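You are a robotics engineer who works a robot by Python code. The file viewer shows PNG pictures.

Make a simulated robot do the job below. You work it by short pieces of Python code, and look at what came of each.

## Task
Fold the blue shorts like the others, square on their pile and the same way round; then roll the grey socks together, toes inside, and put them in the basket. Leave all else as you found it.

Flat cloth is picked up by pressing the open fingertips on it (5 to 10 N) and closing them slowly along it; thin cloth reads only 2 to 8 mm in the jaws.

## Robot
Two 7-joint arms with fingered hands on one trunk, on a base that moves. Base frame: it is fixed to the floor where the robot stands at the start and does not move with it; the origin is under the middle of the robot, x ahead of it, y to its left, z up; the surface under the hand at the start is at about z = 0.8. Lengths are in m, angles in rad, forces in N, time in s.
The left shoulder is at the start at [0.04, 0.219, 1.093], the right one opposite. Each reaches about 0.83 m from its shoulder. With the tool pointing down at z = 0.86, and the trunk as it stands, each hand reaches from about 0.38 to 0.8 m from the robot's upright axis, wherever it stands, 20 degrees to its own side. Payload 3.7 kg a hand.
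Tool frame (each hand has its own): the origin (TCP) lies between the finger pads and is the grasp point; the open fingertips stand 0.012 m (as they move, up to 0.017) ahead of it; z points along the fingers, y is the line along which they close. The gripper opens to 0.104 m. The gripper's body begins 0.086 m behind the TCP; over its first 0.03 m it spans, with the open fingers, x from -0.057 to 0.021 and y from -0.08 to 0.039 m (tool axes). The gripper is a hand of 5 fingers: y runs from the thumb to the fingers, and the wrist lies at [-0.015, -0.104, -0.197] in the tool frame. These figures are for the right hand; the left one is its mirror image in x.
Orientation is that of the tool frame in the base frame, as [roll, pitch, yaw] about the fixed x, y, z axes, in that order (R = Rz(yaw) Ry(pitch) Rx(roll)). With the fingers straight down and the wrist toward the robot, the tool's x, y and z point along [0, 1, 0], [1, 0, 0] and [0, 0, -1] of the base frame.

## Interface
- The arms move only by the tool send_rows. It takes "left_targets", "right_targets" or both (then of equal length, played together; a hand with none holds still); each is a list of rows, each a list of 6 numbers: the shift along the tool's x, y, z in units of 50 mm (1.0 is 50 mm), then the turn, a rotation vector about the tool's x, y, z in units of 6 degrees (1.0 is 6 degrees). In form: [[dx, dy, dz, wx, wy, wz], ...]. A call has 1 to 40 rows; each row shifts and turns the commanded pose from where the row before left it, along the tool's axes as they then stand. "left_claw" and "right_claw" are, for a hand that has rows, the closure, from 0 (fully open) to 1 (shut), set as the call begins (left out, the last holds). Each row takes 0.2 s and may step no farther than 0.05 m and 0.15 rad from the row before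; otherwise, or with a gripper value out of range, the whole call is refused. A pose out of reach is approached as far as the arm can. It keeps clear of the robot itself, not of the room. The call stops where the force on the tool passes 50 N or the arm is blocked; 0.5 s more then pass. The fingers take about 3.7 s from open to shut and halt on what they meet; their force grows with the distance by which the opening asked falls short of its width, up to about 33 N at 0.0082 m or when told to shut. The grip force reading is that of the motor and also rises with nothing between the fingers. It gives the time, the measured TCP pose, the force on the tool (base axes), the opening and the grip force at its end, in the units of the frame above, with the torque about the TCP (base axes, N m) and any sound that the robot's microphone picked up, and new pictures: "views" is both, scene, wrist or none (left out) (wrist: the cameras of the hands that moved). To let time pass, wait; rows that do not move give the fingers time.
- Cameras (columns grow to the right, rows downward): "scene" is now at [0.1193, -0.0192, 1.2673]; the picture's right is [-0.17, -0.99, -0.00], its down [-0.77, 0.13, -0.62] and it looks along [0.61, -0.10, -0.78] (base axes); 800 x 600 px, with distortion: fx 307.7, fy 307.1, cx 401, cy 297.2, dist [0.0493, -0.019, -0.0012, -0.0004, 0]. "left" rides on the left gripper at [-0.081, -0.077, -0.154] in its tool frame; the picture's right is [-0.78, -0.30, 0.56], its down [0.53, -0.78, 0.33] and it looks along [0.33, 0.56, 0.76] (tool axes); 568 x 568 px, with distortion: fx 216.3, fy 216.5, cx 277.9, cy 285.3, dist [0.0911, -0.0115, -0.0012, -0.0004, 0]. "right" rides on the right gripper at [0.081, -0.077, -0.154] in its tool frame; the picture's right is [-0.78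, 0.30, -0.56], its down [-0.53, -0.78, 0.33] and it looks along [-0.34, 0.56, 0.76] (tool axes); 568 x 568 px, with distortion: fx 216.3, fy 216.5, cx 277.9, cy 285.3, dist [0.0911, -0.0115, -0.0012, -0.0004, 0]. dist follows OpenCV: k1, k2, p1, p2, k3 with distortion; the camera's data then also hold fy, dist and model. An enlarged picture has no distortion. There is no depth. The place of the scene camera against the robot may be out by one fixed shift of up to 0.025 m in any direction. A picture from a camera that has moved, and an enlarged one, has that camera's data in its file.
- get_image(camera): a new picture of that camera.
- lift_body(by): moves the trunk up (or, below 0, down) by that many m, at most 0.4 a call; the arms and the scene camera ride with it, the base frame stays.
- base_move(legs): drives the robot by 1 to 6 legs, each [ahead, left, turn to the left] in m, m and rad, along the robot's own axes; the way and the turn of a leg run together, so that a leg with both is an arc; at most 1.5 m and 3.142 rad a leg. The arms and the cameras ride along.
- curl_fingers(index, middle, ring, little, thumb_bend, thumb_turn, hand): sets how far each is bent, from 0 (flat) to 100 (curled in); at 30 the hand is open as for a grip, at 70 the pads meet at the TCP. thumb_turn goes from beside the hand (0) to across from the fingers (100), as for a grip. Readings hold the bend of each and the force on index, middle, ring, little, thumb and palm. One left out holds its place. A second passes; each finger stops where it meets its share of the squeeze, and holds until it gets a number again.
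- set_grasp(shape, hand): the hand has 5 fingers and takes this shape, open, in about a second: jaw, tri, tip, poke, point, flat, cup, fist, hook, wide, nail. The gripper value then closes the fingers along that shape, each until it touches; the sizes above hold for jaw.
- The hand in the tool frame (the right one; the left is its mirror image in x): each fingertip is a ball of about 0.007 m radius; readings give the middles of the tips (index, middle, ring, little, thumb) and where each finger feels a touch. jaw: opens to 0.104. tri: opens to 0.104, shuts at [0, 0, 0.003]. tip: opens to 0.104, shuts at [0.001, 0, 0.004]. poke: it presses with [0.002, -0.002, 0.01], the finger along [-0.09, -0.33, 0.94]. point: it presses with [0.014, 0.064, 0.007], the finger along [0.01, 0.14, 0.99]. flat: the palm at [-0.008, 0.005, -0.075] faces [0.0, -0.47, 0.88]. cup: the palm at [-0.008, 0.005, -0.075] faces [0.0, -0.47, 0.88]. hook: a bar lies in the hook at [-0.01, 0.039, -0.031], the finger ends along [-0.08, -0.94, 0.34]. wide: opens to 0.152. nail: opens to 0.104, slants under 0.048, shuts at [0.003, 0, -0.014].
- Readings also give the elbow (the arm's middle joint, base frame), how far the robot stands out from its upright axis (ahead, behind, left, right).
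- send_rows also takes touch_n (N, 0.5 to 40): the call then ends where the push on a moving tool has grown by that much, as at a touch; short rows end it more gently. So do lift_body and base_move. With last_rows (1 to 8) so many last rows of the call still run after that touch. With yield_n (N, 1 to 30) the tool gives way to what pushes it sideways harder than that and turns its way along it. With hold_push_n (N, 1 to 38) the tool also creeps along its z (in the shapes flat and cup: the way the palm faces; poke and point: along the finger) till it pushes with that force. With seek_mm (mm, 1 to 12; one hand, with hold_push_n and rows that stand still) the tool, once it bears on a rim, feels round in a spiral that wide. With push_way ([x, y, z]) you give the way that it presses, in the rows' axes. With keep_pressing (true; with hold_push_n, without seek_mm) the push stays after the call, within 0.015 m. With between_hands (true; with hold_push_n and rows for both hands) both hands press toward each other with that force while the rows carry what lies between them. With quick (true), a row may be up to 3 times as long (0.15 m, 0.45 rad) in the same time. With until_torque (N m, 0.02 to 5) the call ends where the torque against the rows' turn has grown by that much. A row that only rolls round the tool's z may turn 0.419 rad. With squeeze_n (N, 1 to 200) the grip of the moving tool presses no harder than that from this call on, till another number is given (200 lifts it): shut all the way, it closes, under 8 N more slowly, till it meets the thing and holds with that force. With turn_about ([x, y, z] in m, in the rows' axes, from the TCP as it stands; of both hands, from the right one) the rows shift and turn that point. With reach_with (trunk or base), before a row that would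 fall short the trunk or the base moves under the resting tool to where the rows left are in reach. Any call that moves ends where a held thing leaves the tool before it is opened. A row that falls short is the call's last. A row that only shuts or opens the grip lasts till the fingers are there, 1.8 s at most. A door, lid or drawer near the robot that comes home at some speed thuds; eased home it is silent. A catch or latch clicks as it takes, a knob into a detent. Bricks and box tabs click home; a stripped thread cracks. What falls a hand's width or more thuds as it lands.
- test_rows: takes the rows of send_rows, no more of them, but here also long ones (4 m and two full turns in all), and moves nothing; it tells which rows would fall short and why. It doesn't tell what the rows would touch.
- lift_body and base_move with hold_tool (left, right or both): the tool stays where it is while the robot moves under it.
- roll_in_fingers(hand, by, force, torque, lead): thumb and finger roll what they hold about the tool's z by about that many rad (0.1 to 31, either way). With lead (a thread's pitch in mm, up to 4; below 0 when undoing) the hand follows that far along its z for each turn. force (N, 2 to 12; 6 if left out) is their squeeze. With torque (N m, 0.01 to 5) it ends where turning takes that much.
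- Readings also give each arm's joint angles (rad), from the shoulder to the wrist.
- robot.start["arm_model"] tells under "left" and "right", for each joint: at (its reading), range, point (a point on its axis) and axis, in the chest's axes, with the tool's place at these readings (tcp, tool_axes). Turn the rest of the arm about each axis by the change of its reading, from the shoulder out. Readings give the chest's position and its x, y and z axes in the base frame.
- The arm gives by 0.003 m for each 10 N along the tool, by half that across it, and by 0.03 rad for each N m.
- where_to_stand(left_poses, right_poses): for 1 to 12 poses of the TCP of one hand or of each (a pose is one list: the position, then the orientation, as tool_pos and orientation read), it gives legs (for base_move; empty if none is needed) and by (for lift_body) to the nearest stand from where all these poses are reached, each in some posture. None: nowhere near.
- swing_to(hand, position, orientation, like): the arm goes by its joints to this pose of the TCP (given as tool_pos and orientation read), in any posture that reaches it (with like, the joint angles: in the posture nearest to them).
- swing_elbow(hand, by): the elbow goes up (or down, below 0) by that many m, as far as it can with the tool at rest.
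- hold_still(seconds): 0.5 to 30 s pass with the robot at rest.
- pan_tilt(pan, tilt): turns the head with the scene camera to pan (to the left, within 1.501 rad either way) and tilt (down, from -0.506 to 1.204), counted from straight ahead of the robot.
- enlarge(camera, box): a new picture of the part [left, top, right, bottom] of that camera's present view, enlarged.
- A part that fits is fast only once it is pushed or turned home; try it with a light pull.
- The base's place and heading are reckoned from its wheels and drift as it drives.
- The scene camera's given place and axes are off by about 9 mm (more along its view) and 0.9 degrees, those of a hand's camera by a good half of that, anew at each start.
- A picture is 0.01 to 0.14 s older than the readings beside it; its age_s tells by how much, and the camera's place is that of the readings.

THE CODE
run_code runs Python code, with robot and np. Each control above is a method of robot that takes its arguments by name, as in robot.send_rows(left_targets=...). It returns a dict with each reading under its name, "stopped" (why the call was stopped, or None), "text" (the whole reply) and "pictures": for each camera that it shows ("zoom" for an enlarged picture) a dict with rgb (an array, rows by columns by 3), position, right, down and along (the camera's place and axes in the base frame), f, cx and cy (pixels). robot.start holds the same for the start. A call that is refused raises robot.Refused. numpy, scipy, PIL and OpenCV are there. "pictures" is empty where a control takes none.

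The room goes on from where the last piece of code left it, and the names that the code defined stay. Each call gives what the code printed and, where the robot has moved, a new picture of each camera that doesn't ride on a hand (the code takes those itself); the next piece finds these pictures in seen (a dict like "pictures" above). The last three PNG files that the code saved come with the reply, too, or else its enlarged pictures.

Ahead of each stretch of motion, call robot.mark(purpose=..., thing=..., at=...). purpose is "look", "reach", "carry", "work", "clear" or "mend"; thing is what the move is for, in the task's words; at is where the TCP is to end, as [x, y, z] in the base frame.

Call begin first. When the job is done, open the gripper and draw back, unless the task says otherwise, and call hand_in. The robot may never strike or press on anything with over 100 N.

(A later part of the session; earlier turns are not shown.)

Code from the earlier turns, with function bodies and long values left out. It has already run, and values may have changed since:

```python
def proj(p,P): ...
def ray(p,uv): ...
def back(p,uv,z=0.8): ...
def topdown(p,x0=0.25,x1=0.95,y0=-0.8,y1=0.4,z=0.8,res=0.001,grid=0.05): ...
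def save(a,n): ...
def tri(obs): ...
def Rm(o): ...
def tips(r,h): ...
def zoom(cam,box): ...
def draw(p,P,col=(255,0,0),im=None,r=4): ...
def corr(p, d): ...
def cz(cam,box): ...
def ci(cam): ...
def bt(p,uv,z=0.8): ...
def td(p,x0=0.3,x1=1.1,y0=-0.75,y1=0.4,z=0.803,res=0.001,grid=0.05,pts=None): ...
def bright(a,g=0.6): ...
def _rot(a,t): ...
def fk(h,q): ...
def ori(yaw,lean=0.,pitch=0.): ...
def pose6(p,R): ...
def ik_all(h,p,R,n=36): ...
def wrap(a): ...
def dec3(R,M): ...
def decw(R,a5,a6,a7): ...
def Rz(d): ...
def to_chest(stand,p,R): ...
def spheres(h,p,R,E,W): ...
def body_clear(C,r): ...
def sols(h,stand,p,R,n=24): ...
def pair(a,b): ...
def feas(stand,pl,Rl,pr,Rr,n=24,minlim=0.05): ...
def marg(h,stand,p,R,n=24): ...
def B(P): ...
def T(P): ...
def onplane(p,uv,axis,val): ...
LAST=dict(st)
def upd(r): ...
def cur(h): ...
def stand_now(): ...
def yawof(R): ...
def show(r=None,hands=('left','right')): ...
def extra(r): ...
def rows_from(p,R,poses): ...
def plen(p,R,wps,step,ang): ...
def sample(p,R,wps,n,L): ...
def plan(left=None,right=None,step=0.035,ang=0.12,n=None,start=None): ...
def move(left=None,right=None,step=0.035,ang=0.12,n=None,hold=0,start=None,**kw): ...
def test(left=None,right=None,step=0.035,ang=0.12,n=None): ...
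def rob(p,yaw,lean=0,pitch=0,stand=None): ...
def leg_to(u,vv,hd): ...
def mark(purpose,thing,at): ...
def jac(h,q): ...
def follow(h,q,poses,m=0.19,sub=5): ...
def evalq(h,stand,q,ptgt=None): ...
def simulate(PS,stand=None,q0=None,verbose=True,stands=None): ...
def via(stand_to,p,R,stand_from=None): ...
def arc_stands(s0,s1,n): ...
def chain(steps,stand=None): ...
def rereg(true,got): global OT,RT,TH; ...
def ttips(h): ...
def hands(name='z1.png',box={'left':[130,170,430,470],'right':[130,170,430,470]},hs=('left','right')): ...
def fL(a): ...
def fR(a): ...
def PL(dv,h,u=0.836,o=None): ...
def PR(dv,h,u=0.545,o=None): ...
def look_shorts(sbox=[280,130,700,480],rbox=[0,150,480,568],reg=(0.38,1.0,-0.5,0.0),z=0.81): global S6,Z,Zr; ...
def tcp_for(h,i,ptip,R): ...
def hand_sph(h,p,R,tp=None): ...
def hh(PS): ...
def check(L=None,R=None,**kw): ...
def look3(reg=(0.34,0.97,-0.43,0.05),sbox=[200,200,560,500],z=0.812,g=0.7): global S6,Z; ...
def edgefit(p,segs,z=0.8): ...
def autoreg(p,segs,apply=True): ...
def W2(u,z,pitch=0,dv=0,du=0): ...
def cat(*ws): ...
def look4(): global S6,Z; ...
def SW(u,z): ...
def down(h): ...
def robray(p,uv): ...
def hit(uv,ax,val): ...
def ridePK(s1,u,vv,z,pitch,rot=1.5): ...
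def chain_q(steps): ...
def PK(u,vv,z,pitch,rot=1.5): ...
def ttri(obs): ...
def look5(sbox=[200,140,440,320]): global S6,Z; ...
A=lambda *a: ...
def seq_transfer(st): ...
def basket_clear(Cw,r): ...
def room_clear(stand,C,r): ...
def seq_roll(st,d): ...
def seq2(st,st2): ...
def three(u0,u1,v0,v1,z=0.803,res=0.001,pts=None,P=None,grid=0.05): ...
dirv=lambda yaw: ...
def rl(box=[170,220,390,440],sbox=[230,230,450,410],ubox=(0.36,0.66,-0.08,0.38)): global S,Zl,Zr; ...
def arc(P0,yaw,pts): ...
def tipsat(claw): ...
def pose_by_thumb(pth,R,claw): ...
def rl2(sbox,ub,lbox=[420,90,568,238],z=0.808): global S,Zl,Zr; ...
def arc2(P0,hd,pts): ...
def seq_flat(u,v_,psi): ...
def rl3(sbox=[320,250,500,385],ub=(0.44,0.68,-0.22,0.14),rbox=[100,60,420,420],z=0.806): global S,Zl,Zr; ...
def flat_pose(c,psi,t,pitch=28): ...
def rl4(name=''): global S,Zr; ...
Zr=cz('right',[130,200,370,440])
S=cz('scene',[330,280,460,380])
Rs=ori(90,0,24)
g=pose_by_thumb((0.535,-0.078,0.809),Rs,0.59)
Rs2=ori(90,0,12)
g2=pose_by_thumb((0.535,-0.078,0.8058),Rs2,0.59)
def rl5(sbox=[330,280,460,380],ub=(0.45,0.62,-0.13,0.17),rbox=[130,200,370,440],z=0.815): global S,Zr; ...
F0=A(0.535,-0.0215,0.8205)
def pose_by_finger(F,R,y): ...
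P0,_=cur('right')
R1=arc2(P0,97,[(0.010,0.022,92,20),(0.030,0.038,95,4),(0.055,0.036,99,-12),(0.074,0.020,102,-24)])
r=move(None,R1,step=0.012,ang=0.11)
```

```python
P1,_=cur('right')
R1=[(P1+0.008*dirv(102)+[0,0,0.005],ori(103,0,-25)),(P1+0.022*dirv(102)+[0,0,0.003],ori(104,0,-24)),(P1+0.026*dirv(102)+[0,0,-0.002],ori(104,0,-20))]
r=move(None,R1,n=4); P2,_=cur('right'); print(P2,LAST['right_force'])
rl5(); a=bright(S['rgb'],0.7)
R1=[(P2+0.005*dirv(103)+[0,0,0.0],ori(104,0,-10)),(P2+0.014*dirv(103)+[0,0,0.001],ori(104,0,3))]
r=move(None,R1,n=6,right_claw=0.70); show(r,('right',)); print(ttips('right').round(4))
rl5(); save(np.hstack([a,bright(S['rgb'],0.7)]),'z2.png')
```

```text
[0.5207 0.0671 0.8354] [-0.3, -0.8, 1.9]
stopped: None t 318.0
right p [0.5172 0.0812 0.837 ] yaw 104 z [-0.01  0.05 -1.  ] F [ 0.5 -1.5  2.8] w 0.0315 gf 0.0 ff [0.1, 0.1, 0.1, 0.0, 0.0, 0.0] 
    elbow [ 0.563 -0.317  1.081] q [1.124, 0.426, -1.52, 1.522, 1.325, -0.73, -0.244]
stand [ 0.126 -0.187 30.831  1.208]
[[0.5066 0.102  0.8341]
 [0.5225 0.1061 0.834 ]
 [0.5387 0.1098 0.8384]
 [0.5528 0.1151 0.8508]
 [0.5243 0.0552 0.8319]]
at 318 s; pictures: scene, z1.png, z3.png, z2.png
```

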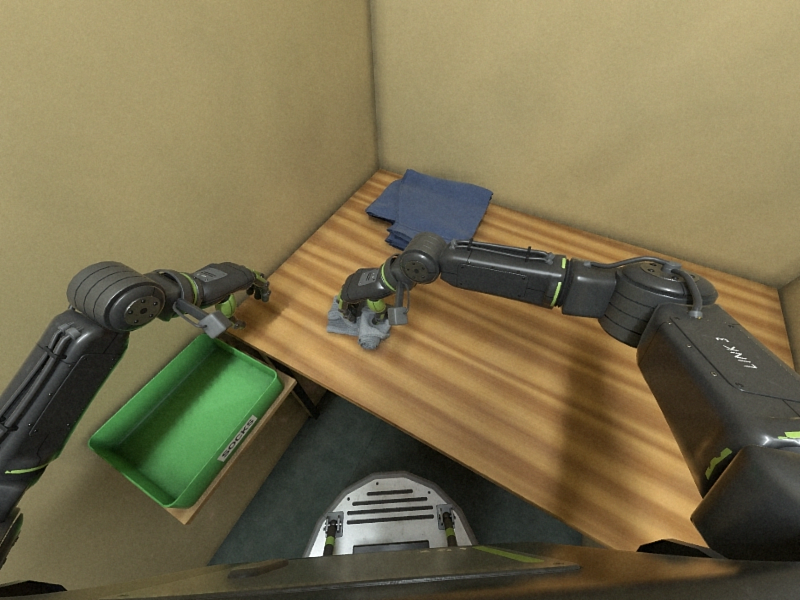

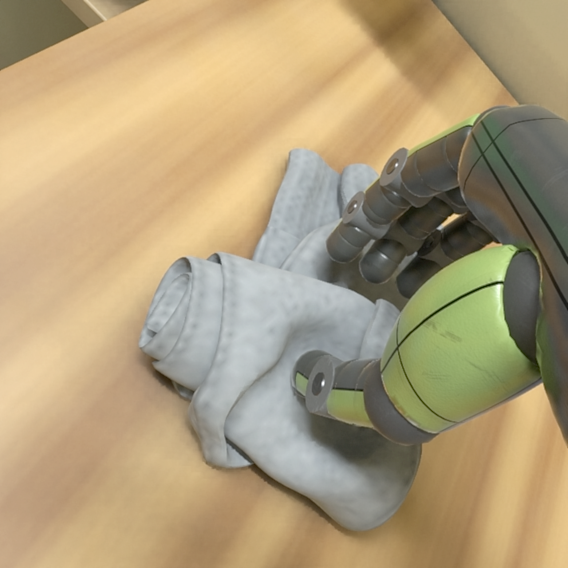

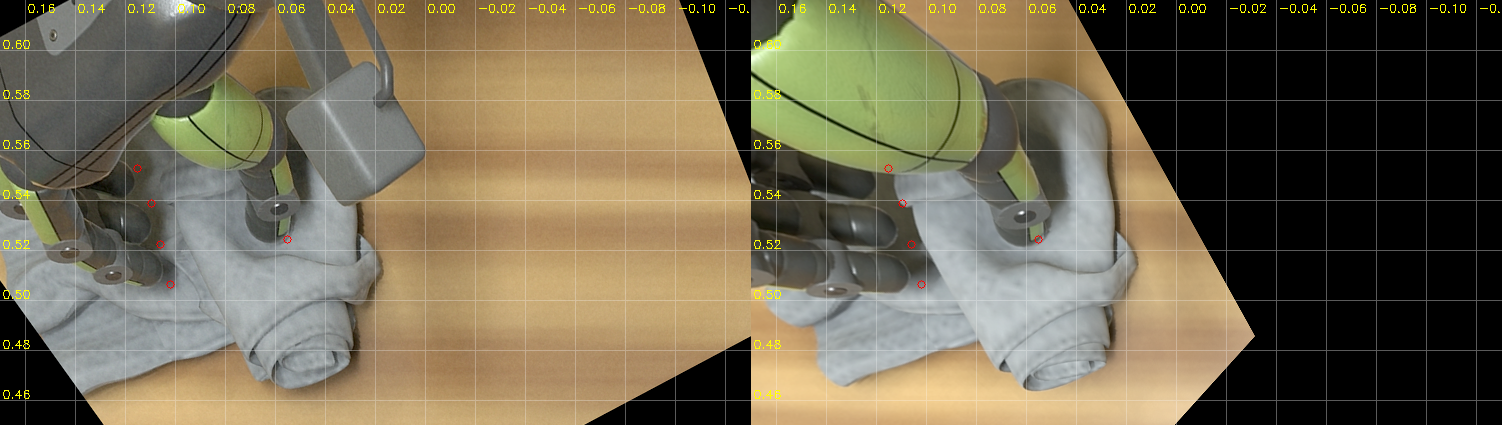

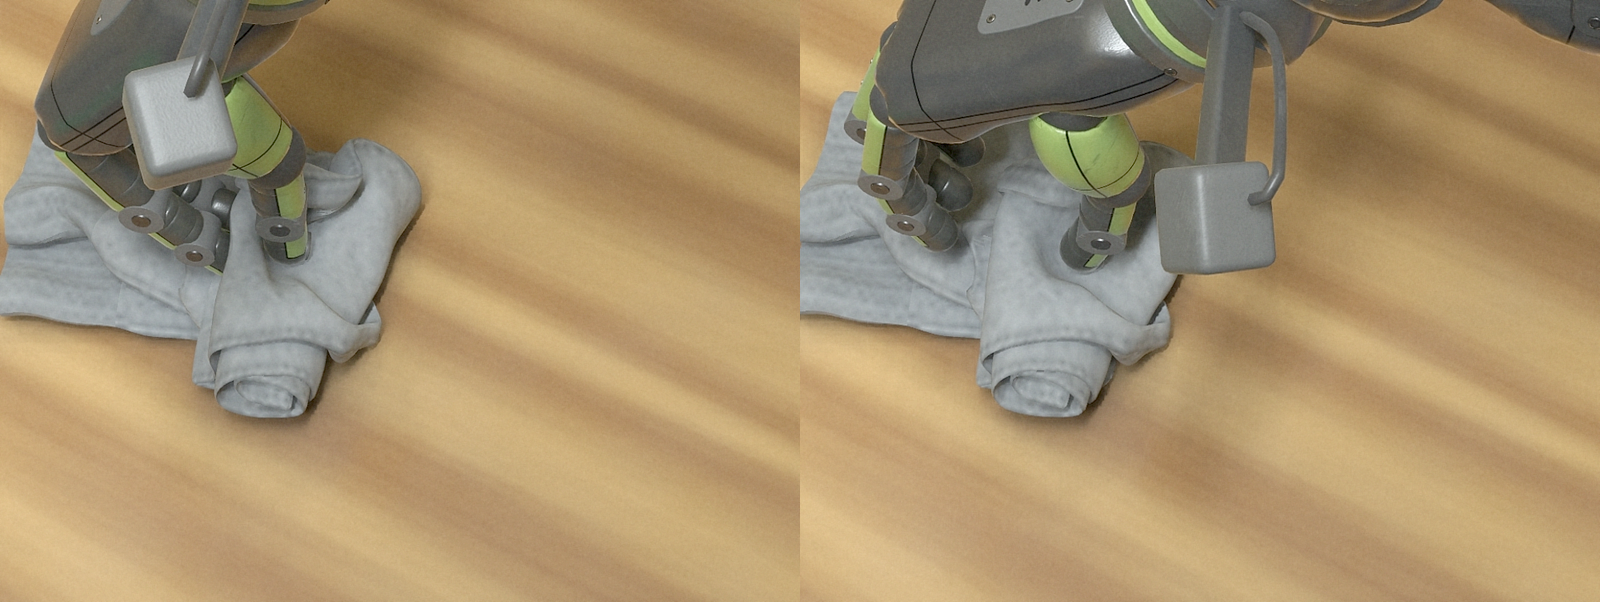

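```python
P2,_=cur('right')
R1=[(P2+0.003*dirv(103)+[0,0,0.014],ori(104,0,3)),(P2+0.002*dirv(103)+[0,0,0.034],ori(103,0,7)),(A(0.528,0.05,0.882),ori(100,0,16))]
check(None,R1,step=0.012)
mark('reach','grey socks',A(0.53,0.04,0.82))
r=move(None,R1,step=0.012,right_claw=0.45); show(r,('right',)); print(ttips('right').round(4))
rl5(sbox=[305,275,435,372],ub=(0.44,0.62,-0.04,0.21))
Zl=cz('left',[388,60,568,240]); save(np.hstack([bright(Zr['rgb'],0.7),bright(Zl['rgb'],0.7)]),'z1.png')
```

```text
sim left  room 0.050 body 0.168 lim 0.72 err 0.000 E [0.001 0.24  0.98 ] q [ 0.23  0.74 -0.26  2.12  0.7  -1.29  0.12]
  sim right room 0.153 body 0.137 lim 0.83 err 0.000 E [ 0.56  -0.39   1.084] q [ 1.06  0.66 -1.43  1.73  1.37 -0.55 -0.28]
  sim pair 0.137
  hands min 0.118 end 0.157 rows 6
stopped: None t 319.8
right p [0.5282 0.0496 0.8806] yaw 100 z [-0.05  0.27 -0.96] F [ 0.1 -0.8 -0.1] w 0.0581 gf 0.1 ff [0.0, 0.1, 0.0, 0.0, 0.1, 0.0] 
    elbow [ 0.565 -0.393  1.084] q [1.063, 0.658, -1.442, 1.749, 1.319, -0.543, -0.22]
stand [ 0.126 -0.187 30.831  1.209]
[[0.5161 0.083  0.8868]
 [0.533  0.0866 0.8868]
 [0.5499 0.0884 0.8902]
 [0.5641 0.0897 0.903 ]
 [0.5349 0.0158 0.8673]]
at 320 s; pictures: scene, z2.png, z3.png, z1.png
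```

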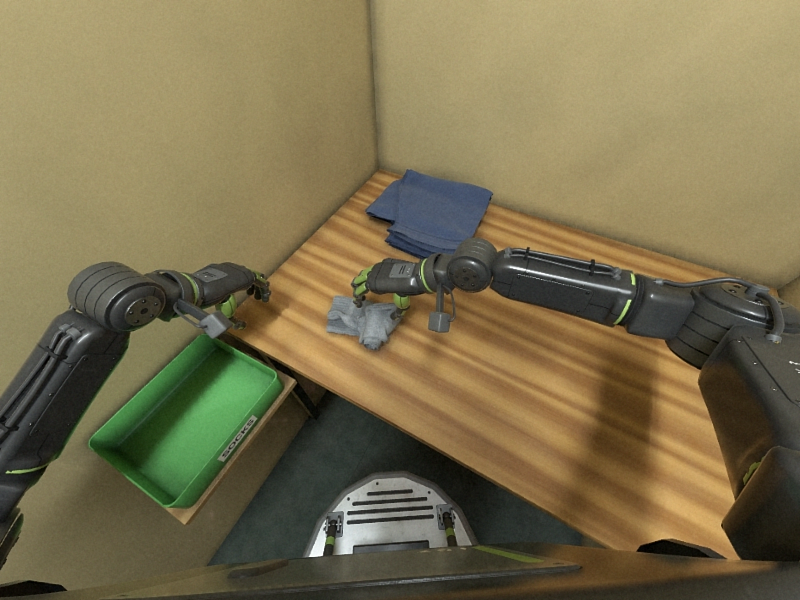

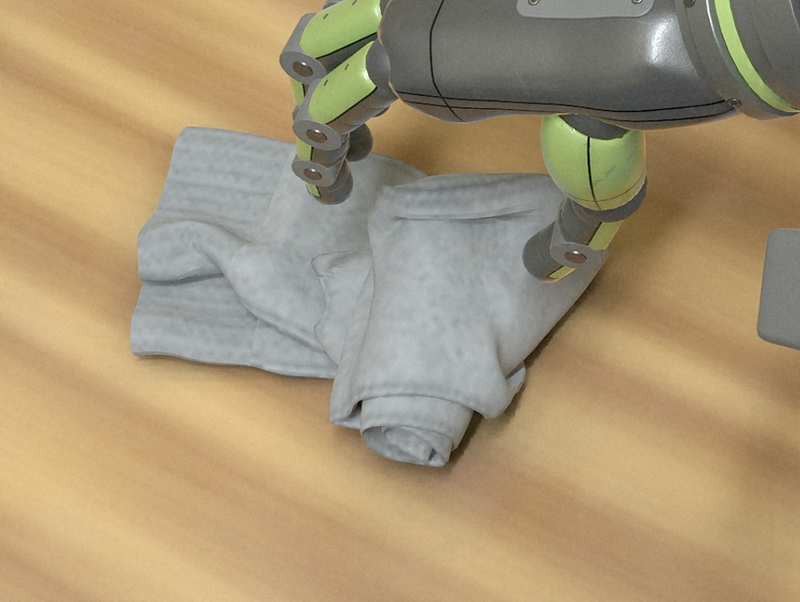

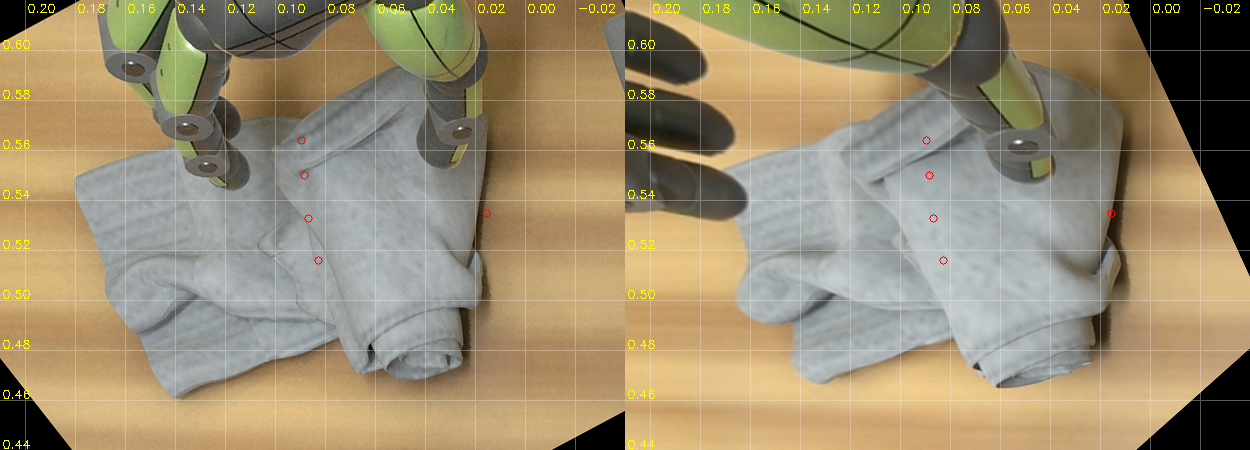

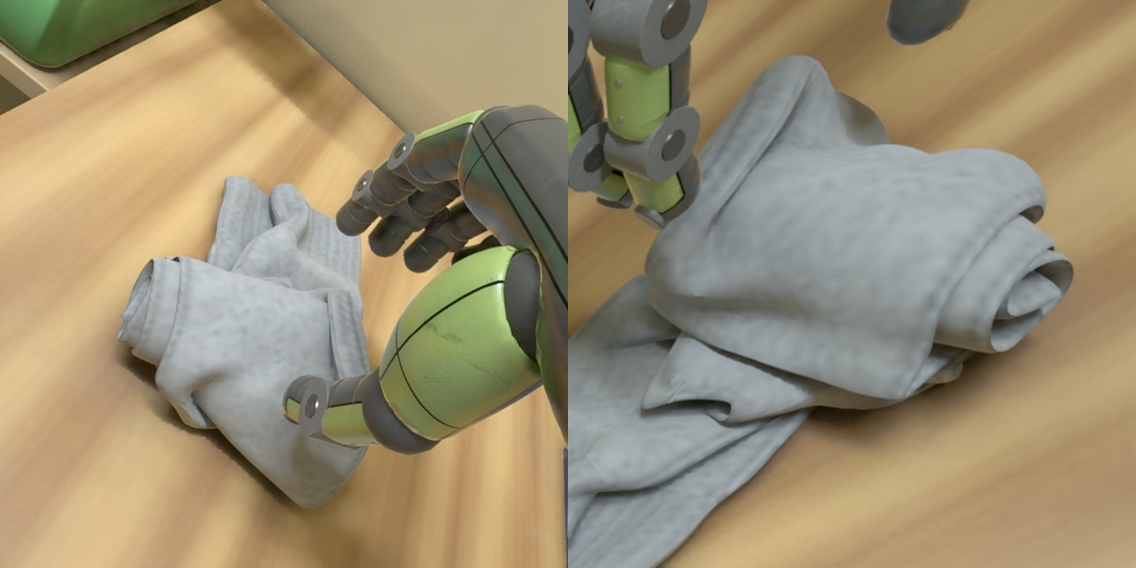

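```python
Lp=ori(-25,0,20); gL=(A(0.515,0.150,0.812)-Lp@A(0,-0.008,0.003),Lp)
L1=[(gL[0]+[-0.03,0.02,0.05],ori(-15,0,14)),(gL[0]+[0,0,0.015],Lp),gL]
def plough(u,v_,z,yaw,pitch=-18):
    R=ori(yaw,0,pitch); return (A(u,v_,z)-R@A(-0.008,0.059,0.0035),R)
Rst=[plough(0.53,0.105,0.87,110,-10),plough(0.53,0.106,0.83,112,-15),plough(0.531,0.105,0.814,112)]
Ra=[plough(0.565,0.045,0.814,116),plough(0.598,-0.01,0.814,108)]
Rb=[plough(0.598,-0.055,0.813,85),plough(0.565,-0.14,0.811,70),plough(0.545,-0.19,0.809,68)]
c,q=chain([('move',L1,None),('move',None,Rst),('move',None,Ra),('move',None,Rb)])
print(Rst[-1][0],gL[0])
check(L1,Rst)
```

```text
move
  sim left  room 0.048 body 0.115 lim 0.77 err 0.000 E [0.086 0.202 0.95 ] q [ 0.39  0.47 -0.54  1.57  1.16 -0.84 -0.69]
  sim right room 0.166 body 0.161 lim 1.06 err 0.000 E [ 0.56  -0.388  1.085] q [ 1.06  0.66 -1.44  1.75  1.32 -0.54 -0.22]
  sim pair 0.033
move
  sim left  room 0.048 body 0.115 lim 0.87 err 0.000 E [0.086 0.202 0.95 ] q [ 0.39  0.47 -0.54  1.57  1.16 -0.84 -0.69]
  sim right room 0.158 body 0.127 lim 0.70 err 0.000 E [ 0.561 -0.265  1.118] q [ 1.27  0.3  -1.62  1.33  1.45 -1.06 -0.4 ]
  sim pair 0.008
move
  sim left  room 0.048 body 0.115 lim 0.87 err 0.000 E [0.086 0.202 0.95 ] q [ 0.39  0.47 -0.54  1.57  1.16 -0.84 -0.69]
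  sim right room 0.158 body 0.136 lim 0.78 err 0.000 E [ 0.576 -0.375  1.128] q [ 1.26  0.65 -1.6   1.51  1.5  -1.04 -0.51]
  sim pair 0.039
move
  sim left  room 0.048 body 0.115 lim 0.87 err 0.000 E [0.086 0.202 0.95 ] q [ 0.39  0.47 -0.54  1.57  1.16 -0.84 -0.69]
  sim right room 0.107 body 0.112 lim 0.89 err 0.000 E [ 0.511 -0.553  1.155] q [ 1.1   1.25 -1.68  2.24  0.92 -0.94  0.51]
  sim pair 0.147
[0.5442 0.051  0.8356] [0.5209 0.1473 0.8176]
  sim left  room 0.047 body 0.115 lim 0.76 err 0.000 E [0.086 0.201 0.949] q [ 0.39  0.46 -0.53  1.57  1.16 -0.84 -0.69]
  sim right room 0.158 body 0.127 lim 0.70 err 0.000 E [ 0.561 -0.265  1.119] q [ 1.27  0.3  -1.62  1.33  1.45 -1.06 -0.4 ]
  sim pair 0.008
  hands min -0.003 end -0.003 rows 7
at 320 s; pictures: none, as the robot has not moved
```

```python
Lp=ori(-38,0,28); gL=(A(0.512,0.153,0.813)-Lp@A(0,-0.008,0.003),Lp)
L1=[(gL[0]+[-0.035,0.025,0.05],ori(-22,0,18)),(gL[0]+[0,0,0.015],Lp),gL]
Rw=[(A(0.535,0.035,0.885),ori(106,0,2))]
check(L1,Rw,step=0.025)
mark('mend','grey socks',gL[0])
r=move(L1,Rw,step=0.025,n=9,left_claw=1.0,right_claw=0.05); print(r['stopped'])
r=upd(robot.send_rows(left_targets=[[0.]*6]*4,hold_push_n=8,push_way=down('left'),keep_pressing=True)); show(r); print(ttips('left').round(3),ttips('right').round(3))
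rl5(sbox=[290,265,440,377],ub=(0.44,0.62,-0.04,0.21))
Zl=cz('left',[170,150,450,430]); save(np.hstack([bright(Zr['rgb'],0.7),bright(Zl['rgb'],0.7)]),'z1.png')
```

```text
sim left  room 0.040 body 0.111 lim 0.79 err 0.000 E [0.096 0.2   0.95 ] q [ 0.42  0.44 -0.45  1.38  1.56 -0.98 -1.2 ]
  sim right room 0.167 body 0.158 lim 0.99 err 0.000 E [ 0.573 -0.359  1.113] q [ 1.2   0.59 -1.49  1.66  1.46 -0.82 -0.33]
  sim pair 0.050
  hands min 0.036 end 0.039 rows 8
None
stopped: None t 323.0
left p [0.5168 0.1484 0.8138] yaw -38 z [ 0.37 -0.29 -0.88] F [-0.6 -0.5  7. ] w 0.0 gf 32.6 ff [0.0, 0.0, 0.0, 0.0, 0.0, 0.1] 
    elbow [0.095 0.196 0.949] q [0.394, 0.45, -0.445, 1.391, 1.576, -0.97, -1.218]
right p [0.5343 0.0342 0.8852] yaw 106 z [-0.01  0.04 -1.  ] F [-0.2 -0.2 -0.1] w 0.0969 gf 0.0 ff [0.1, 0.1, 0.0, 0.0, 0.0, 0.0] 
    elbow [ 0.578 -0.362  1.111] q [1.201, 0.581, -1.485, 1.676, 1.445, -0.822, -0.307]
stand [ 0.126 -0.187 30.831  1.209]
[[0.517 0.14  0.812]
 [0.525 0.156 0.809]
 [0.533 0.17  0.813]
 [0.54  0.186 0.826]
 [0.519 0.149 0.813]] [[ 0.512  0.086  0.883]
 [ 0.529  0.091  0.883]
 [ 0.546  0.097  0.888]
 [ 0.561  0.098  0.904]
 [ 0.55  -0.02   0.881]]
at 323 s; pictures: scene, z2.png, z3.png, z1.png
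```

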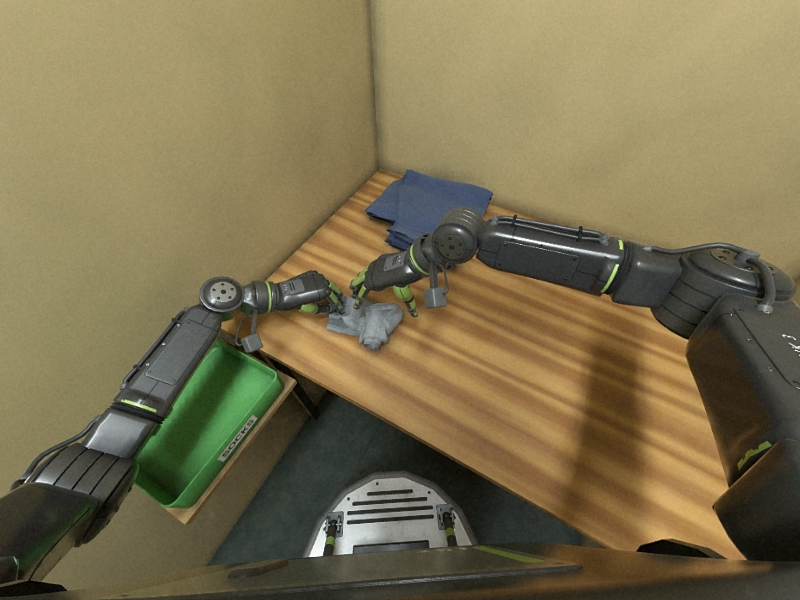

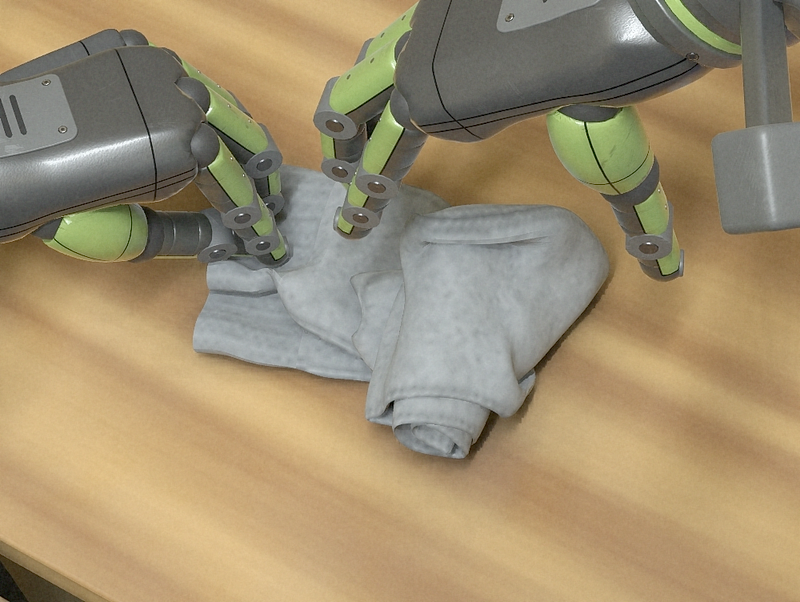

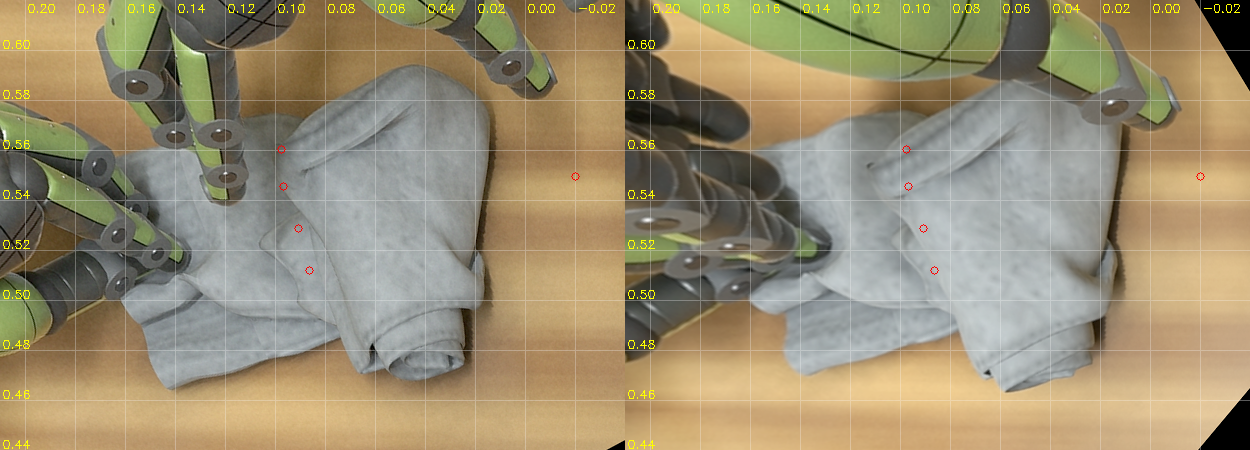

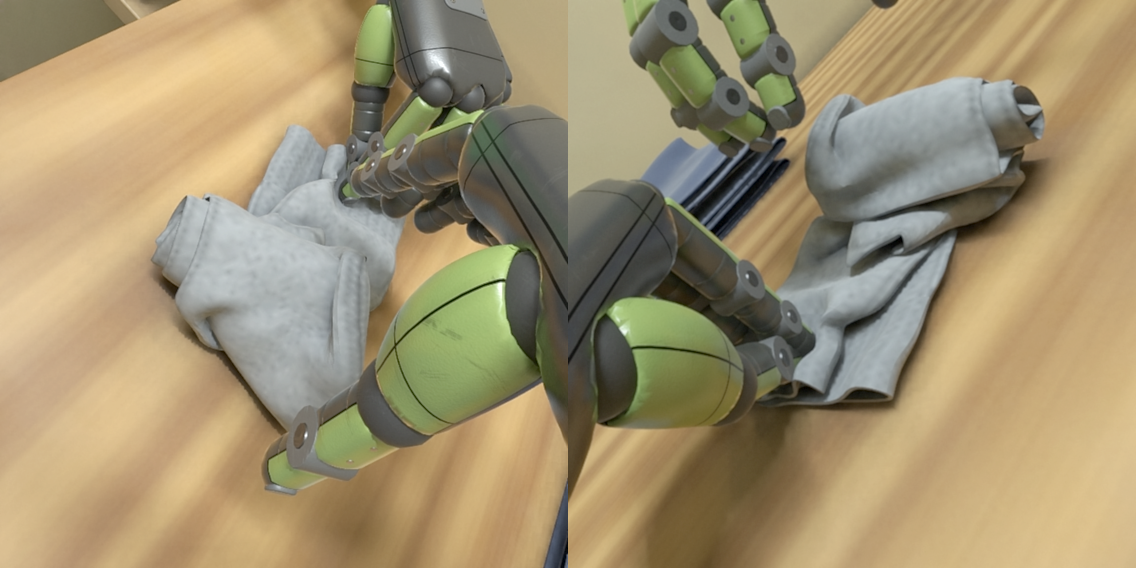

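```python
def plough(u,v_,z,yaw,pitch=-18):
    R=ori(yaw,0,pitch); return (A(u,v_,z)-R@A(-0.008,0.057,0.0035),R)
Rst=[plough(0.527,0.099,0.855,111,-3),plough(0.527,0.100,0.826,112,-8)]
Ra=[plough(0.533,0.085,0.821,113,-15),plough(0.548,0.055,0.817,115,-24),plough(0.575,0.005,0.816,115,-24)]
mark('mend','grey socks',Ra[-1][0])
r=move(None,Rst,step=0.015); show(r,('right',))
if not r['stopped']:
    r=move(None,Ra,step=0.012); show(r)
rl5(sbox=[300,260,500,410],ub=(0.44,0.68,-0.2,0.19),rbox=[100,200,440,540])
Zl=cz('left',[270,130,510,370]); save(np.hstack([bright(Zr['rgb'],0.7),bright(Zl['rgb'],0.7)]),'z1.png')
```

```text
stopped: None t 324.4
right p [0.5407 0.0451 0.837 ] yaw 112 z [ 0.06 -0.13 -0.99] F [-0.2 -0.  -0.3] w 0.0969 gf 0.1 ff [0.0, 0.0, 0.0, 0.0, 0.1, 0.0] 
    elbow [ 0.571 -0.308  1.103] q [1.204, 0.412, -1.553, 1.454, 1.45, -0.937, -0.431]
stand [ 0.126 -0.187 30.831  1.209]
stopped: None t 326.7
left p [0.517  0.1485 0.8136] yaw -38 z [ 0.37 -0.29 -0.88] F [-1.3 -1.2  7.4] w 0.0 gf 33.0 ff [0.0, 0.1, 0.0, 0.1, 0.1, 0.1] 
    elbow [0.095 0.196 0.949] q [0.394, 0.45, -0.445, 1.391, 1.576, -0.97, -1.22]
right p [ 0.5889 -0.0439  0.8434] yaw 115 z [ 0.17 -0.37 -0.92] F [-0.1  1.  -0.1] w 0.0969 gf 0.1 ff [0.0, 0.0, 0.0, 0.1, 0.0, 0.1] 
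    elbow [ 0.584 -0.338  1.133] q [1.304, 0.52, -1.637, 1.503, 1.463, -1.154, -0.494]
stand [ 0.126 -0.187 30.831  1.209]
at 327 s; pictures: scene, z2.png, z3.png, z1.png
```

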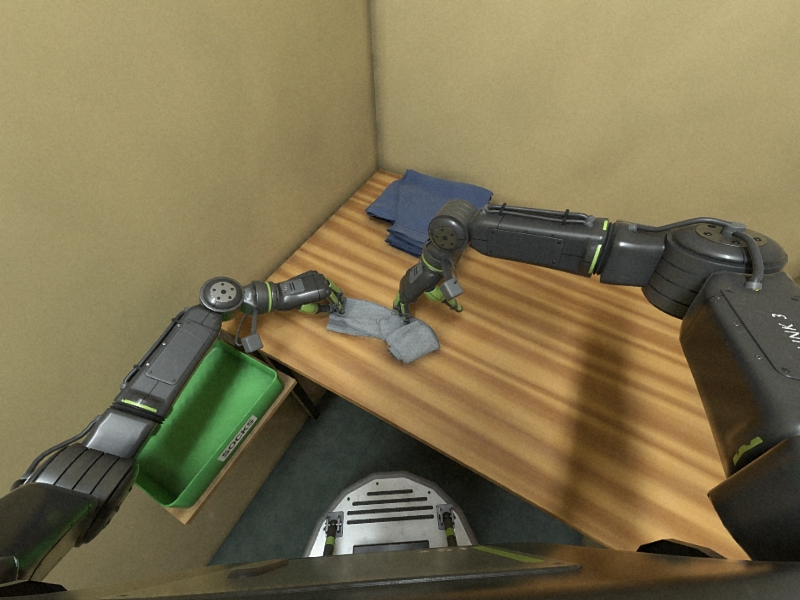

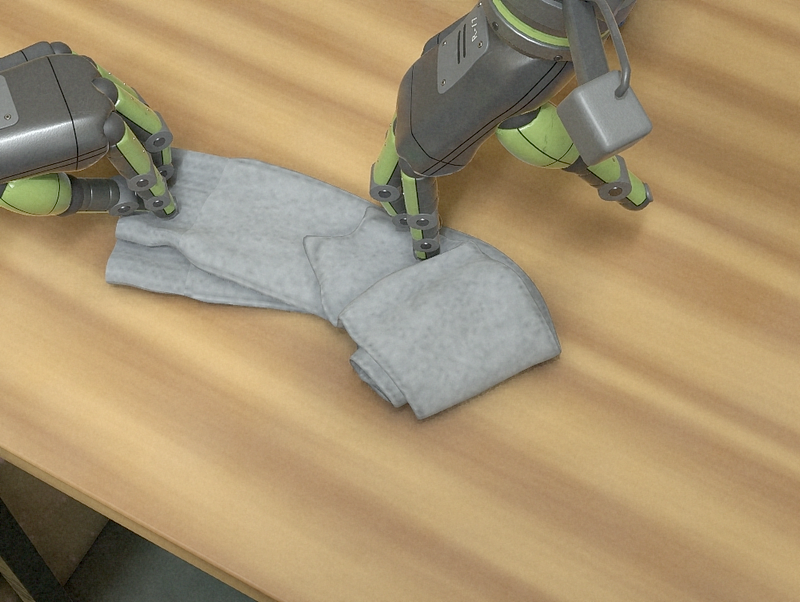

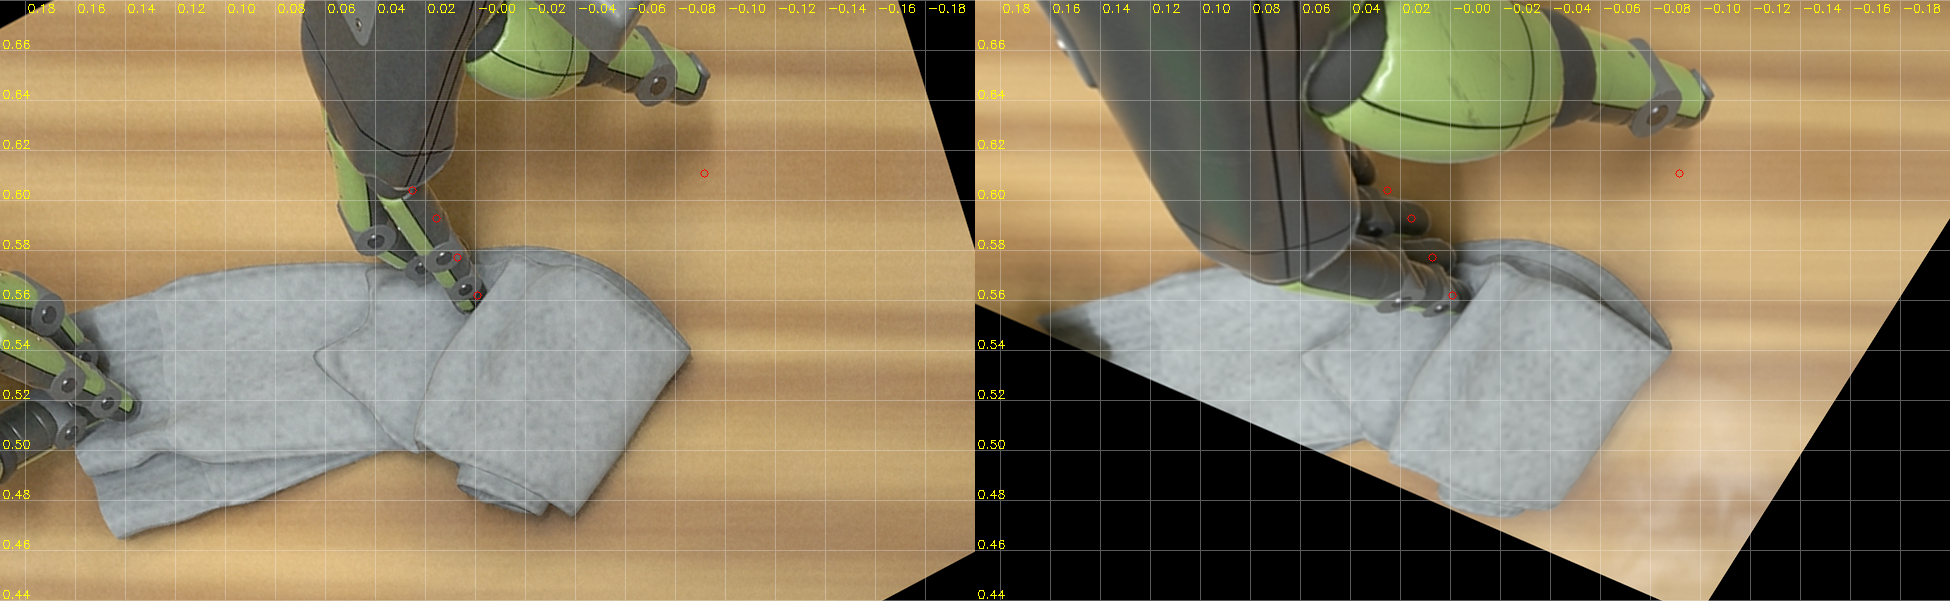

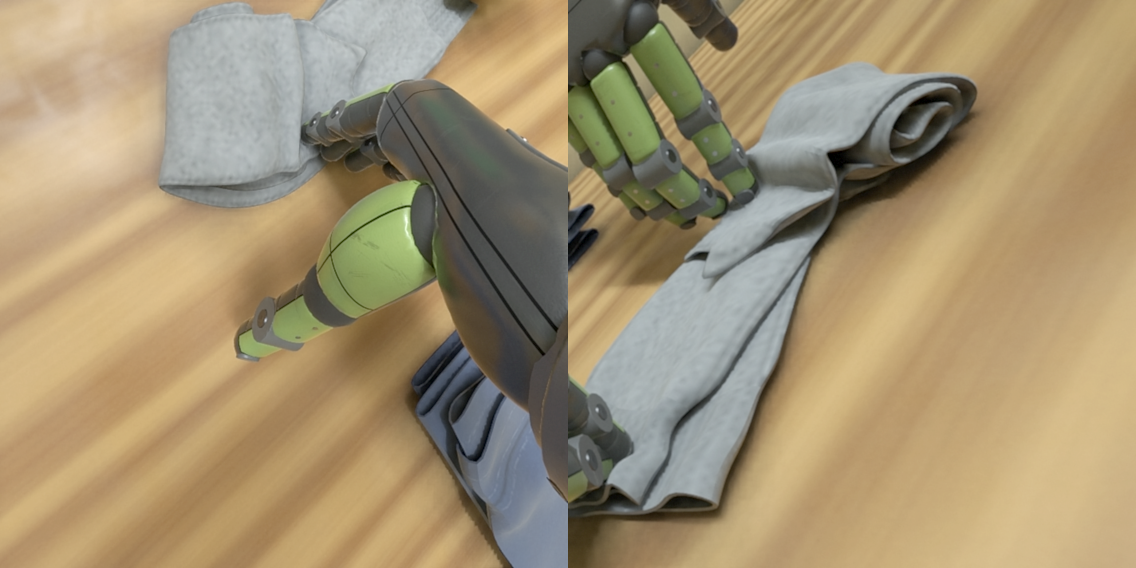

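```python
Rb=[plough(0.566,0.013,0.821,95,-22),plough(0.546,0.014,0.819,66,-20),plough(0.535,-0.003,0.816,58,-20),plough(0.510,-0.042,0.815,57,-20)]
check(None,Rb,step=0.012,ang=0.13)
mark('mend','grey socks',Rb[-1][0])
r=move(None,Rb,step=0.012,ang=0.13); show(r); print(ttips('right').round(3))
rl5(sbox=[320,280,490,407],ub=(0.40,0.62,-0.18,0.10),rbox=[120,140,400,420])
Zl=cz('left',[340,130,540,330]); save(np.hstack([bright(Zr['rgb'],0.7),bright(Zl['rgb'],0.7)]),'z1.png')
```

```text
sim left  room 0.038 body 0.113 lim 0.85 err 0.000 E [0.089 0.2   0.949] q [ 0.39  0.45 -0.44  1.39  1.58 -0.97 -1.22]
  sim right room 0.161 body 0.155 lim 0.73 err 0.000 E [ 0.569 -0.387  1.108] q [ 1.18  0.67 -1.66  2.07  0.88 -1.27  1.04]
  sim pair 0.108
  hands min 0.082 end 0.138 rows 13
stopped: None t 329.9
left p [0.5171 0.1485 0.8135] yaw -38 z [ 0.37 -0.29 -0.88] F [-1.5 -1.2  7.9] w 0.0 gf 33.1 ff [0.0, 0.1, 0.0, 0.1, 0.0, 0.1] 
    elbow [0.095 0.196 0.949] q [0.396, 0.449, -0.445, 1.389, 1.578, -0.97, -1.22]
right p [ 0.4754 -0.082   0.8375] yaw 57 z [-0.18 -0.29 -0.94] F [0.2 0.5 0.4] w 0.0969 gf 0.2 ff [0.0, 0.1, 0.1, 0.0, 0.0, 0.1] 
    elbow [ 0.577 -0.383  1.113] q [1.206, 0.651, -1.7, 2.08, 0.873, -1.274, 1.08]
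stand [ 0.126 -0.187 30.831  1.208]
[[ 0.498 -0.036  0.814]
 [ 0.514 -0.044  0.814]
 [ 0.529 -0.052  0.819]
 [ 0.542 -0.058  0.835]
 [ 0.446 -0.127  0.855]]
at 330 s; pictures: scene, z2.png, z3.png, z1.png
```

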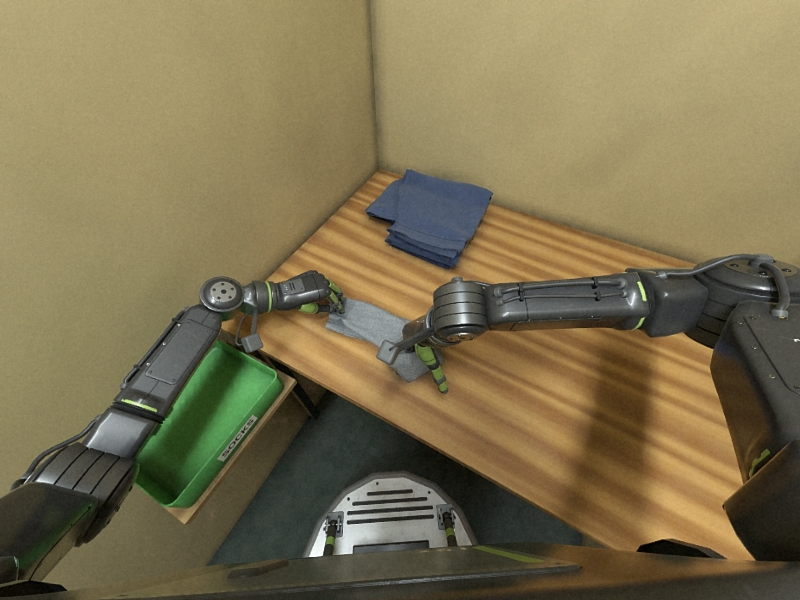

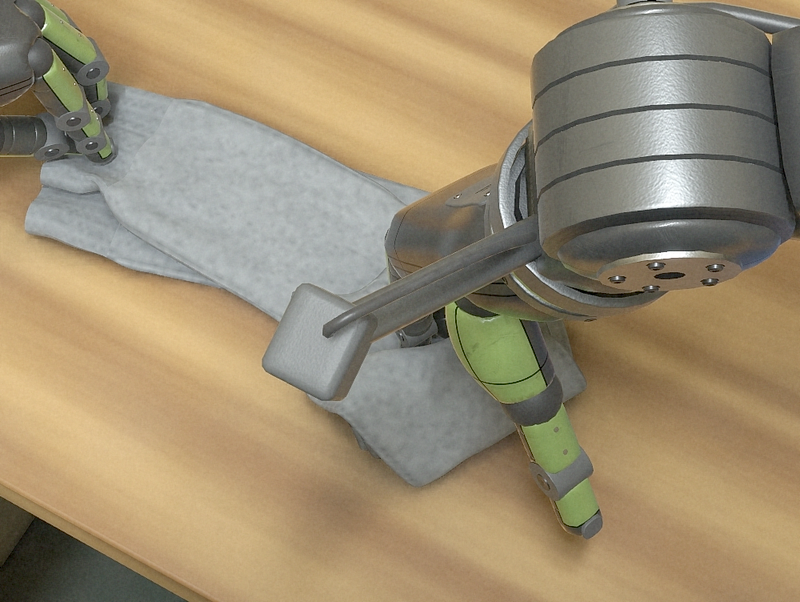

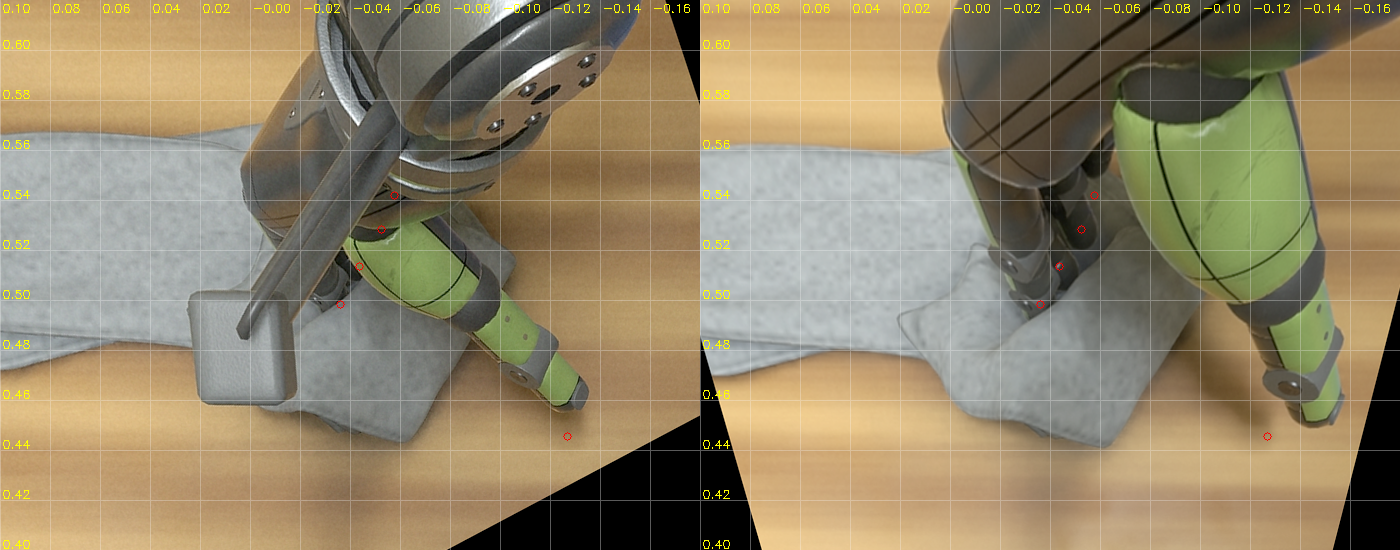

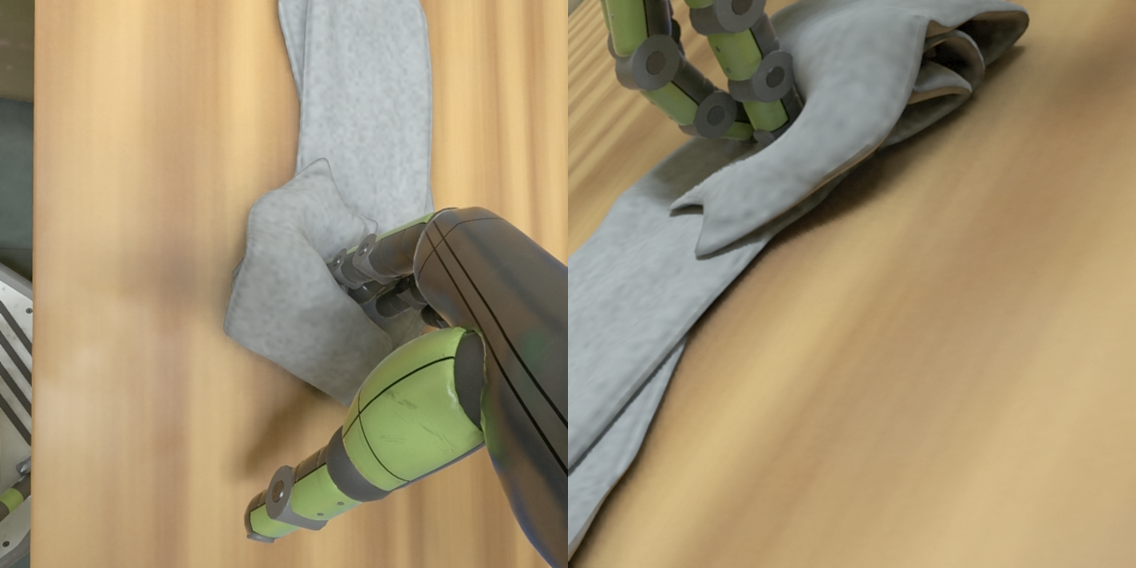

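```python
Rb=[plough(0.504,-0.064,0.8145,60,-20)]
r=move(None,Rb,step=0.008); show(r,('right',))
rl5(sbox=[320,280,490,407],ub=(0.40,0.62,-0.18,0.10),rbox=[120,140,400,420])
Zl=cz('left',[400,100,568,268]); save(np.hstack([bright(Zr['rgb'],0.7),bright(Zl['rgb'],0.7)]),'z1.png')
```

```text
stopped: None t 331.3
right p [ 0.4707 -0.1051  0.8371] yaw 60 z [-0.18 -0.29 -0.94] F [-0.2  0.2  0.7] w 0.0969 gf 0.1 ff [0.0, 0.0, 0.0, 0.0, 0.0, 0.0] 
    elbow [ 0.575 -0.408  1.115] q [1.199, 0.726, -1.712, 2.147, 0.864, -1.243, 1.035]
stand [ 0.126 -0.187 30.831  1.208]
at 332 s; pictures: scene, z2.png, z3.png, z1.png
```

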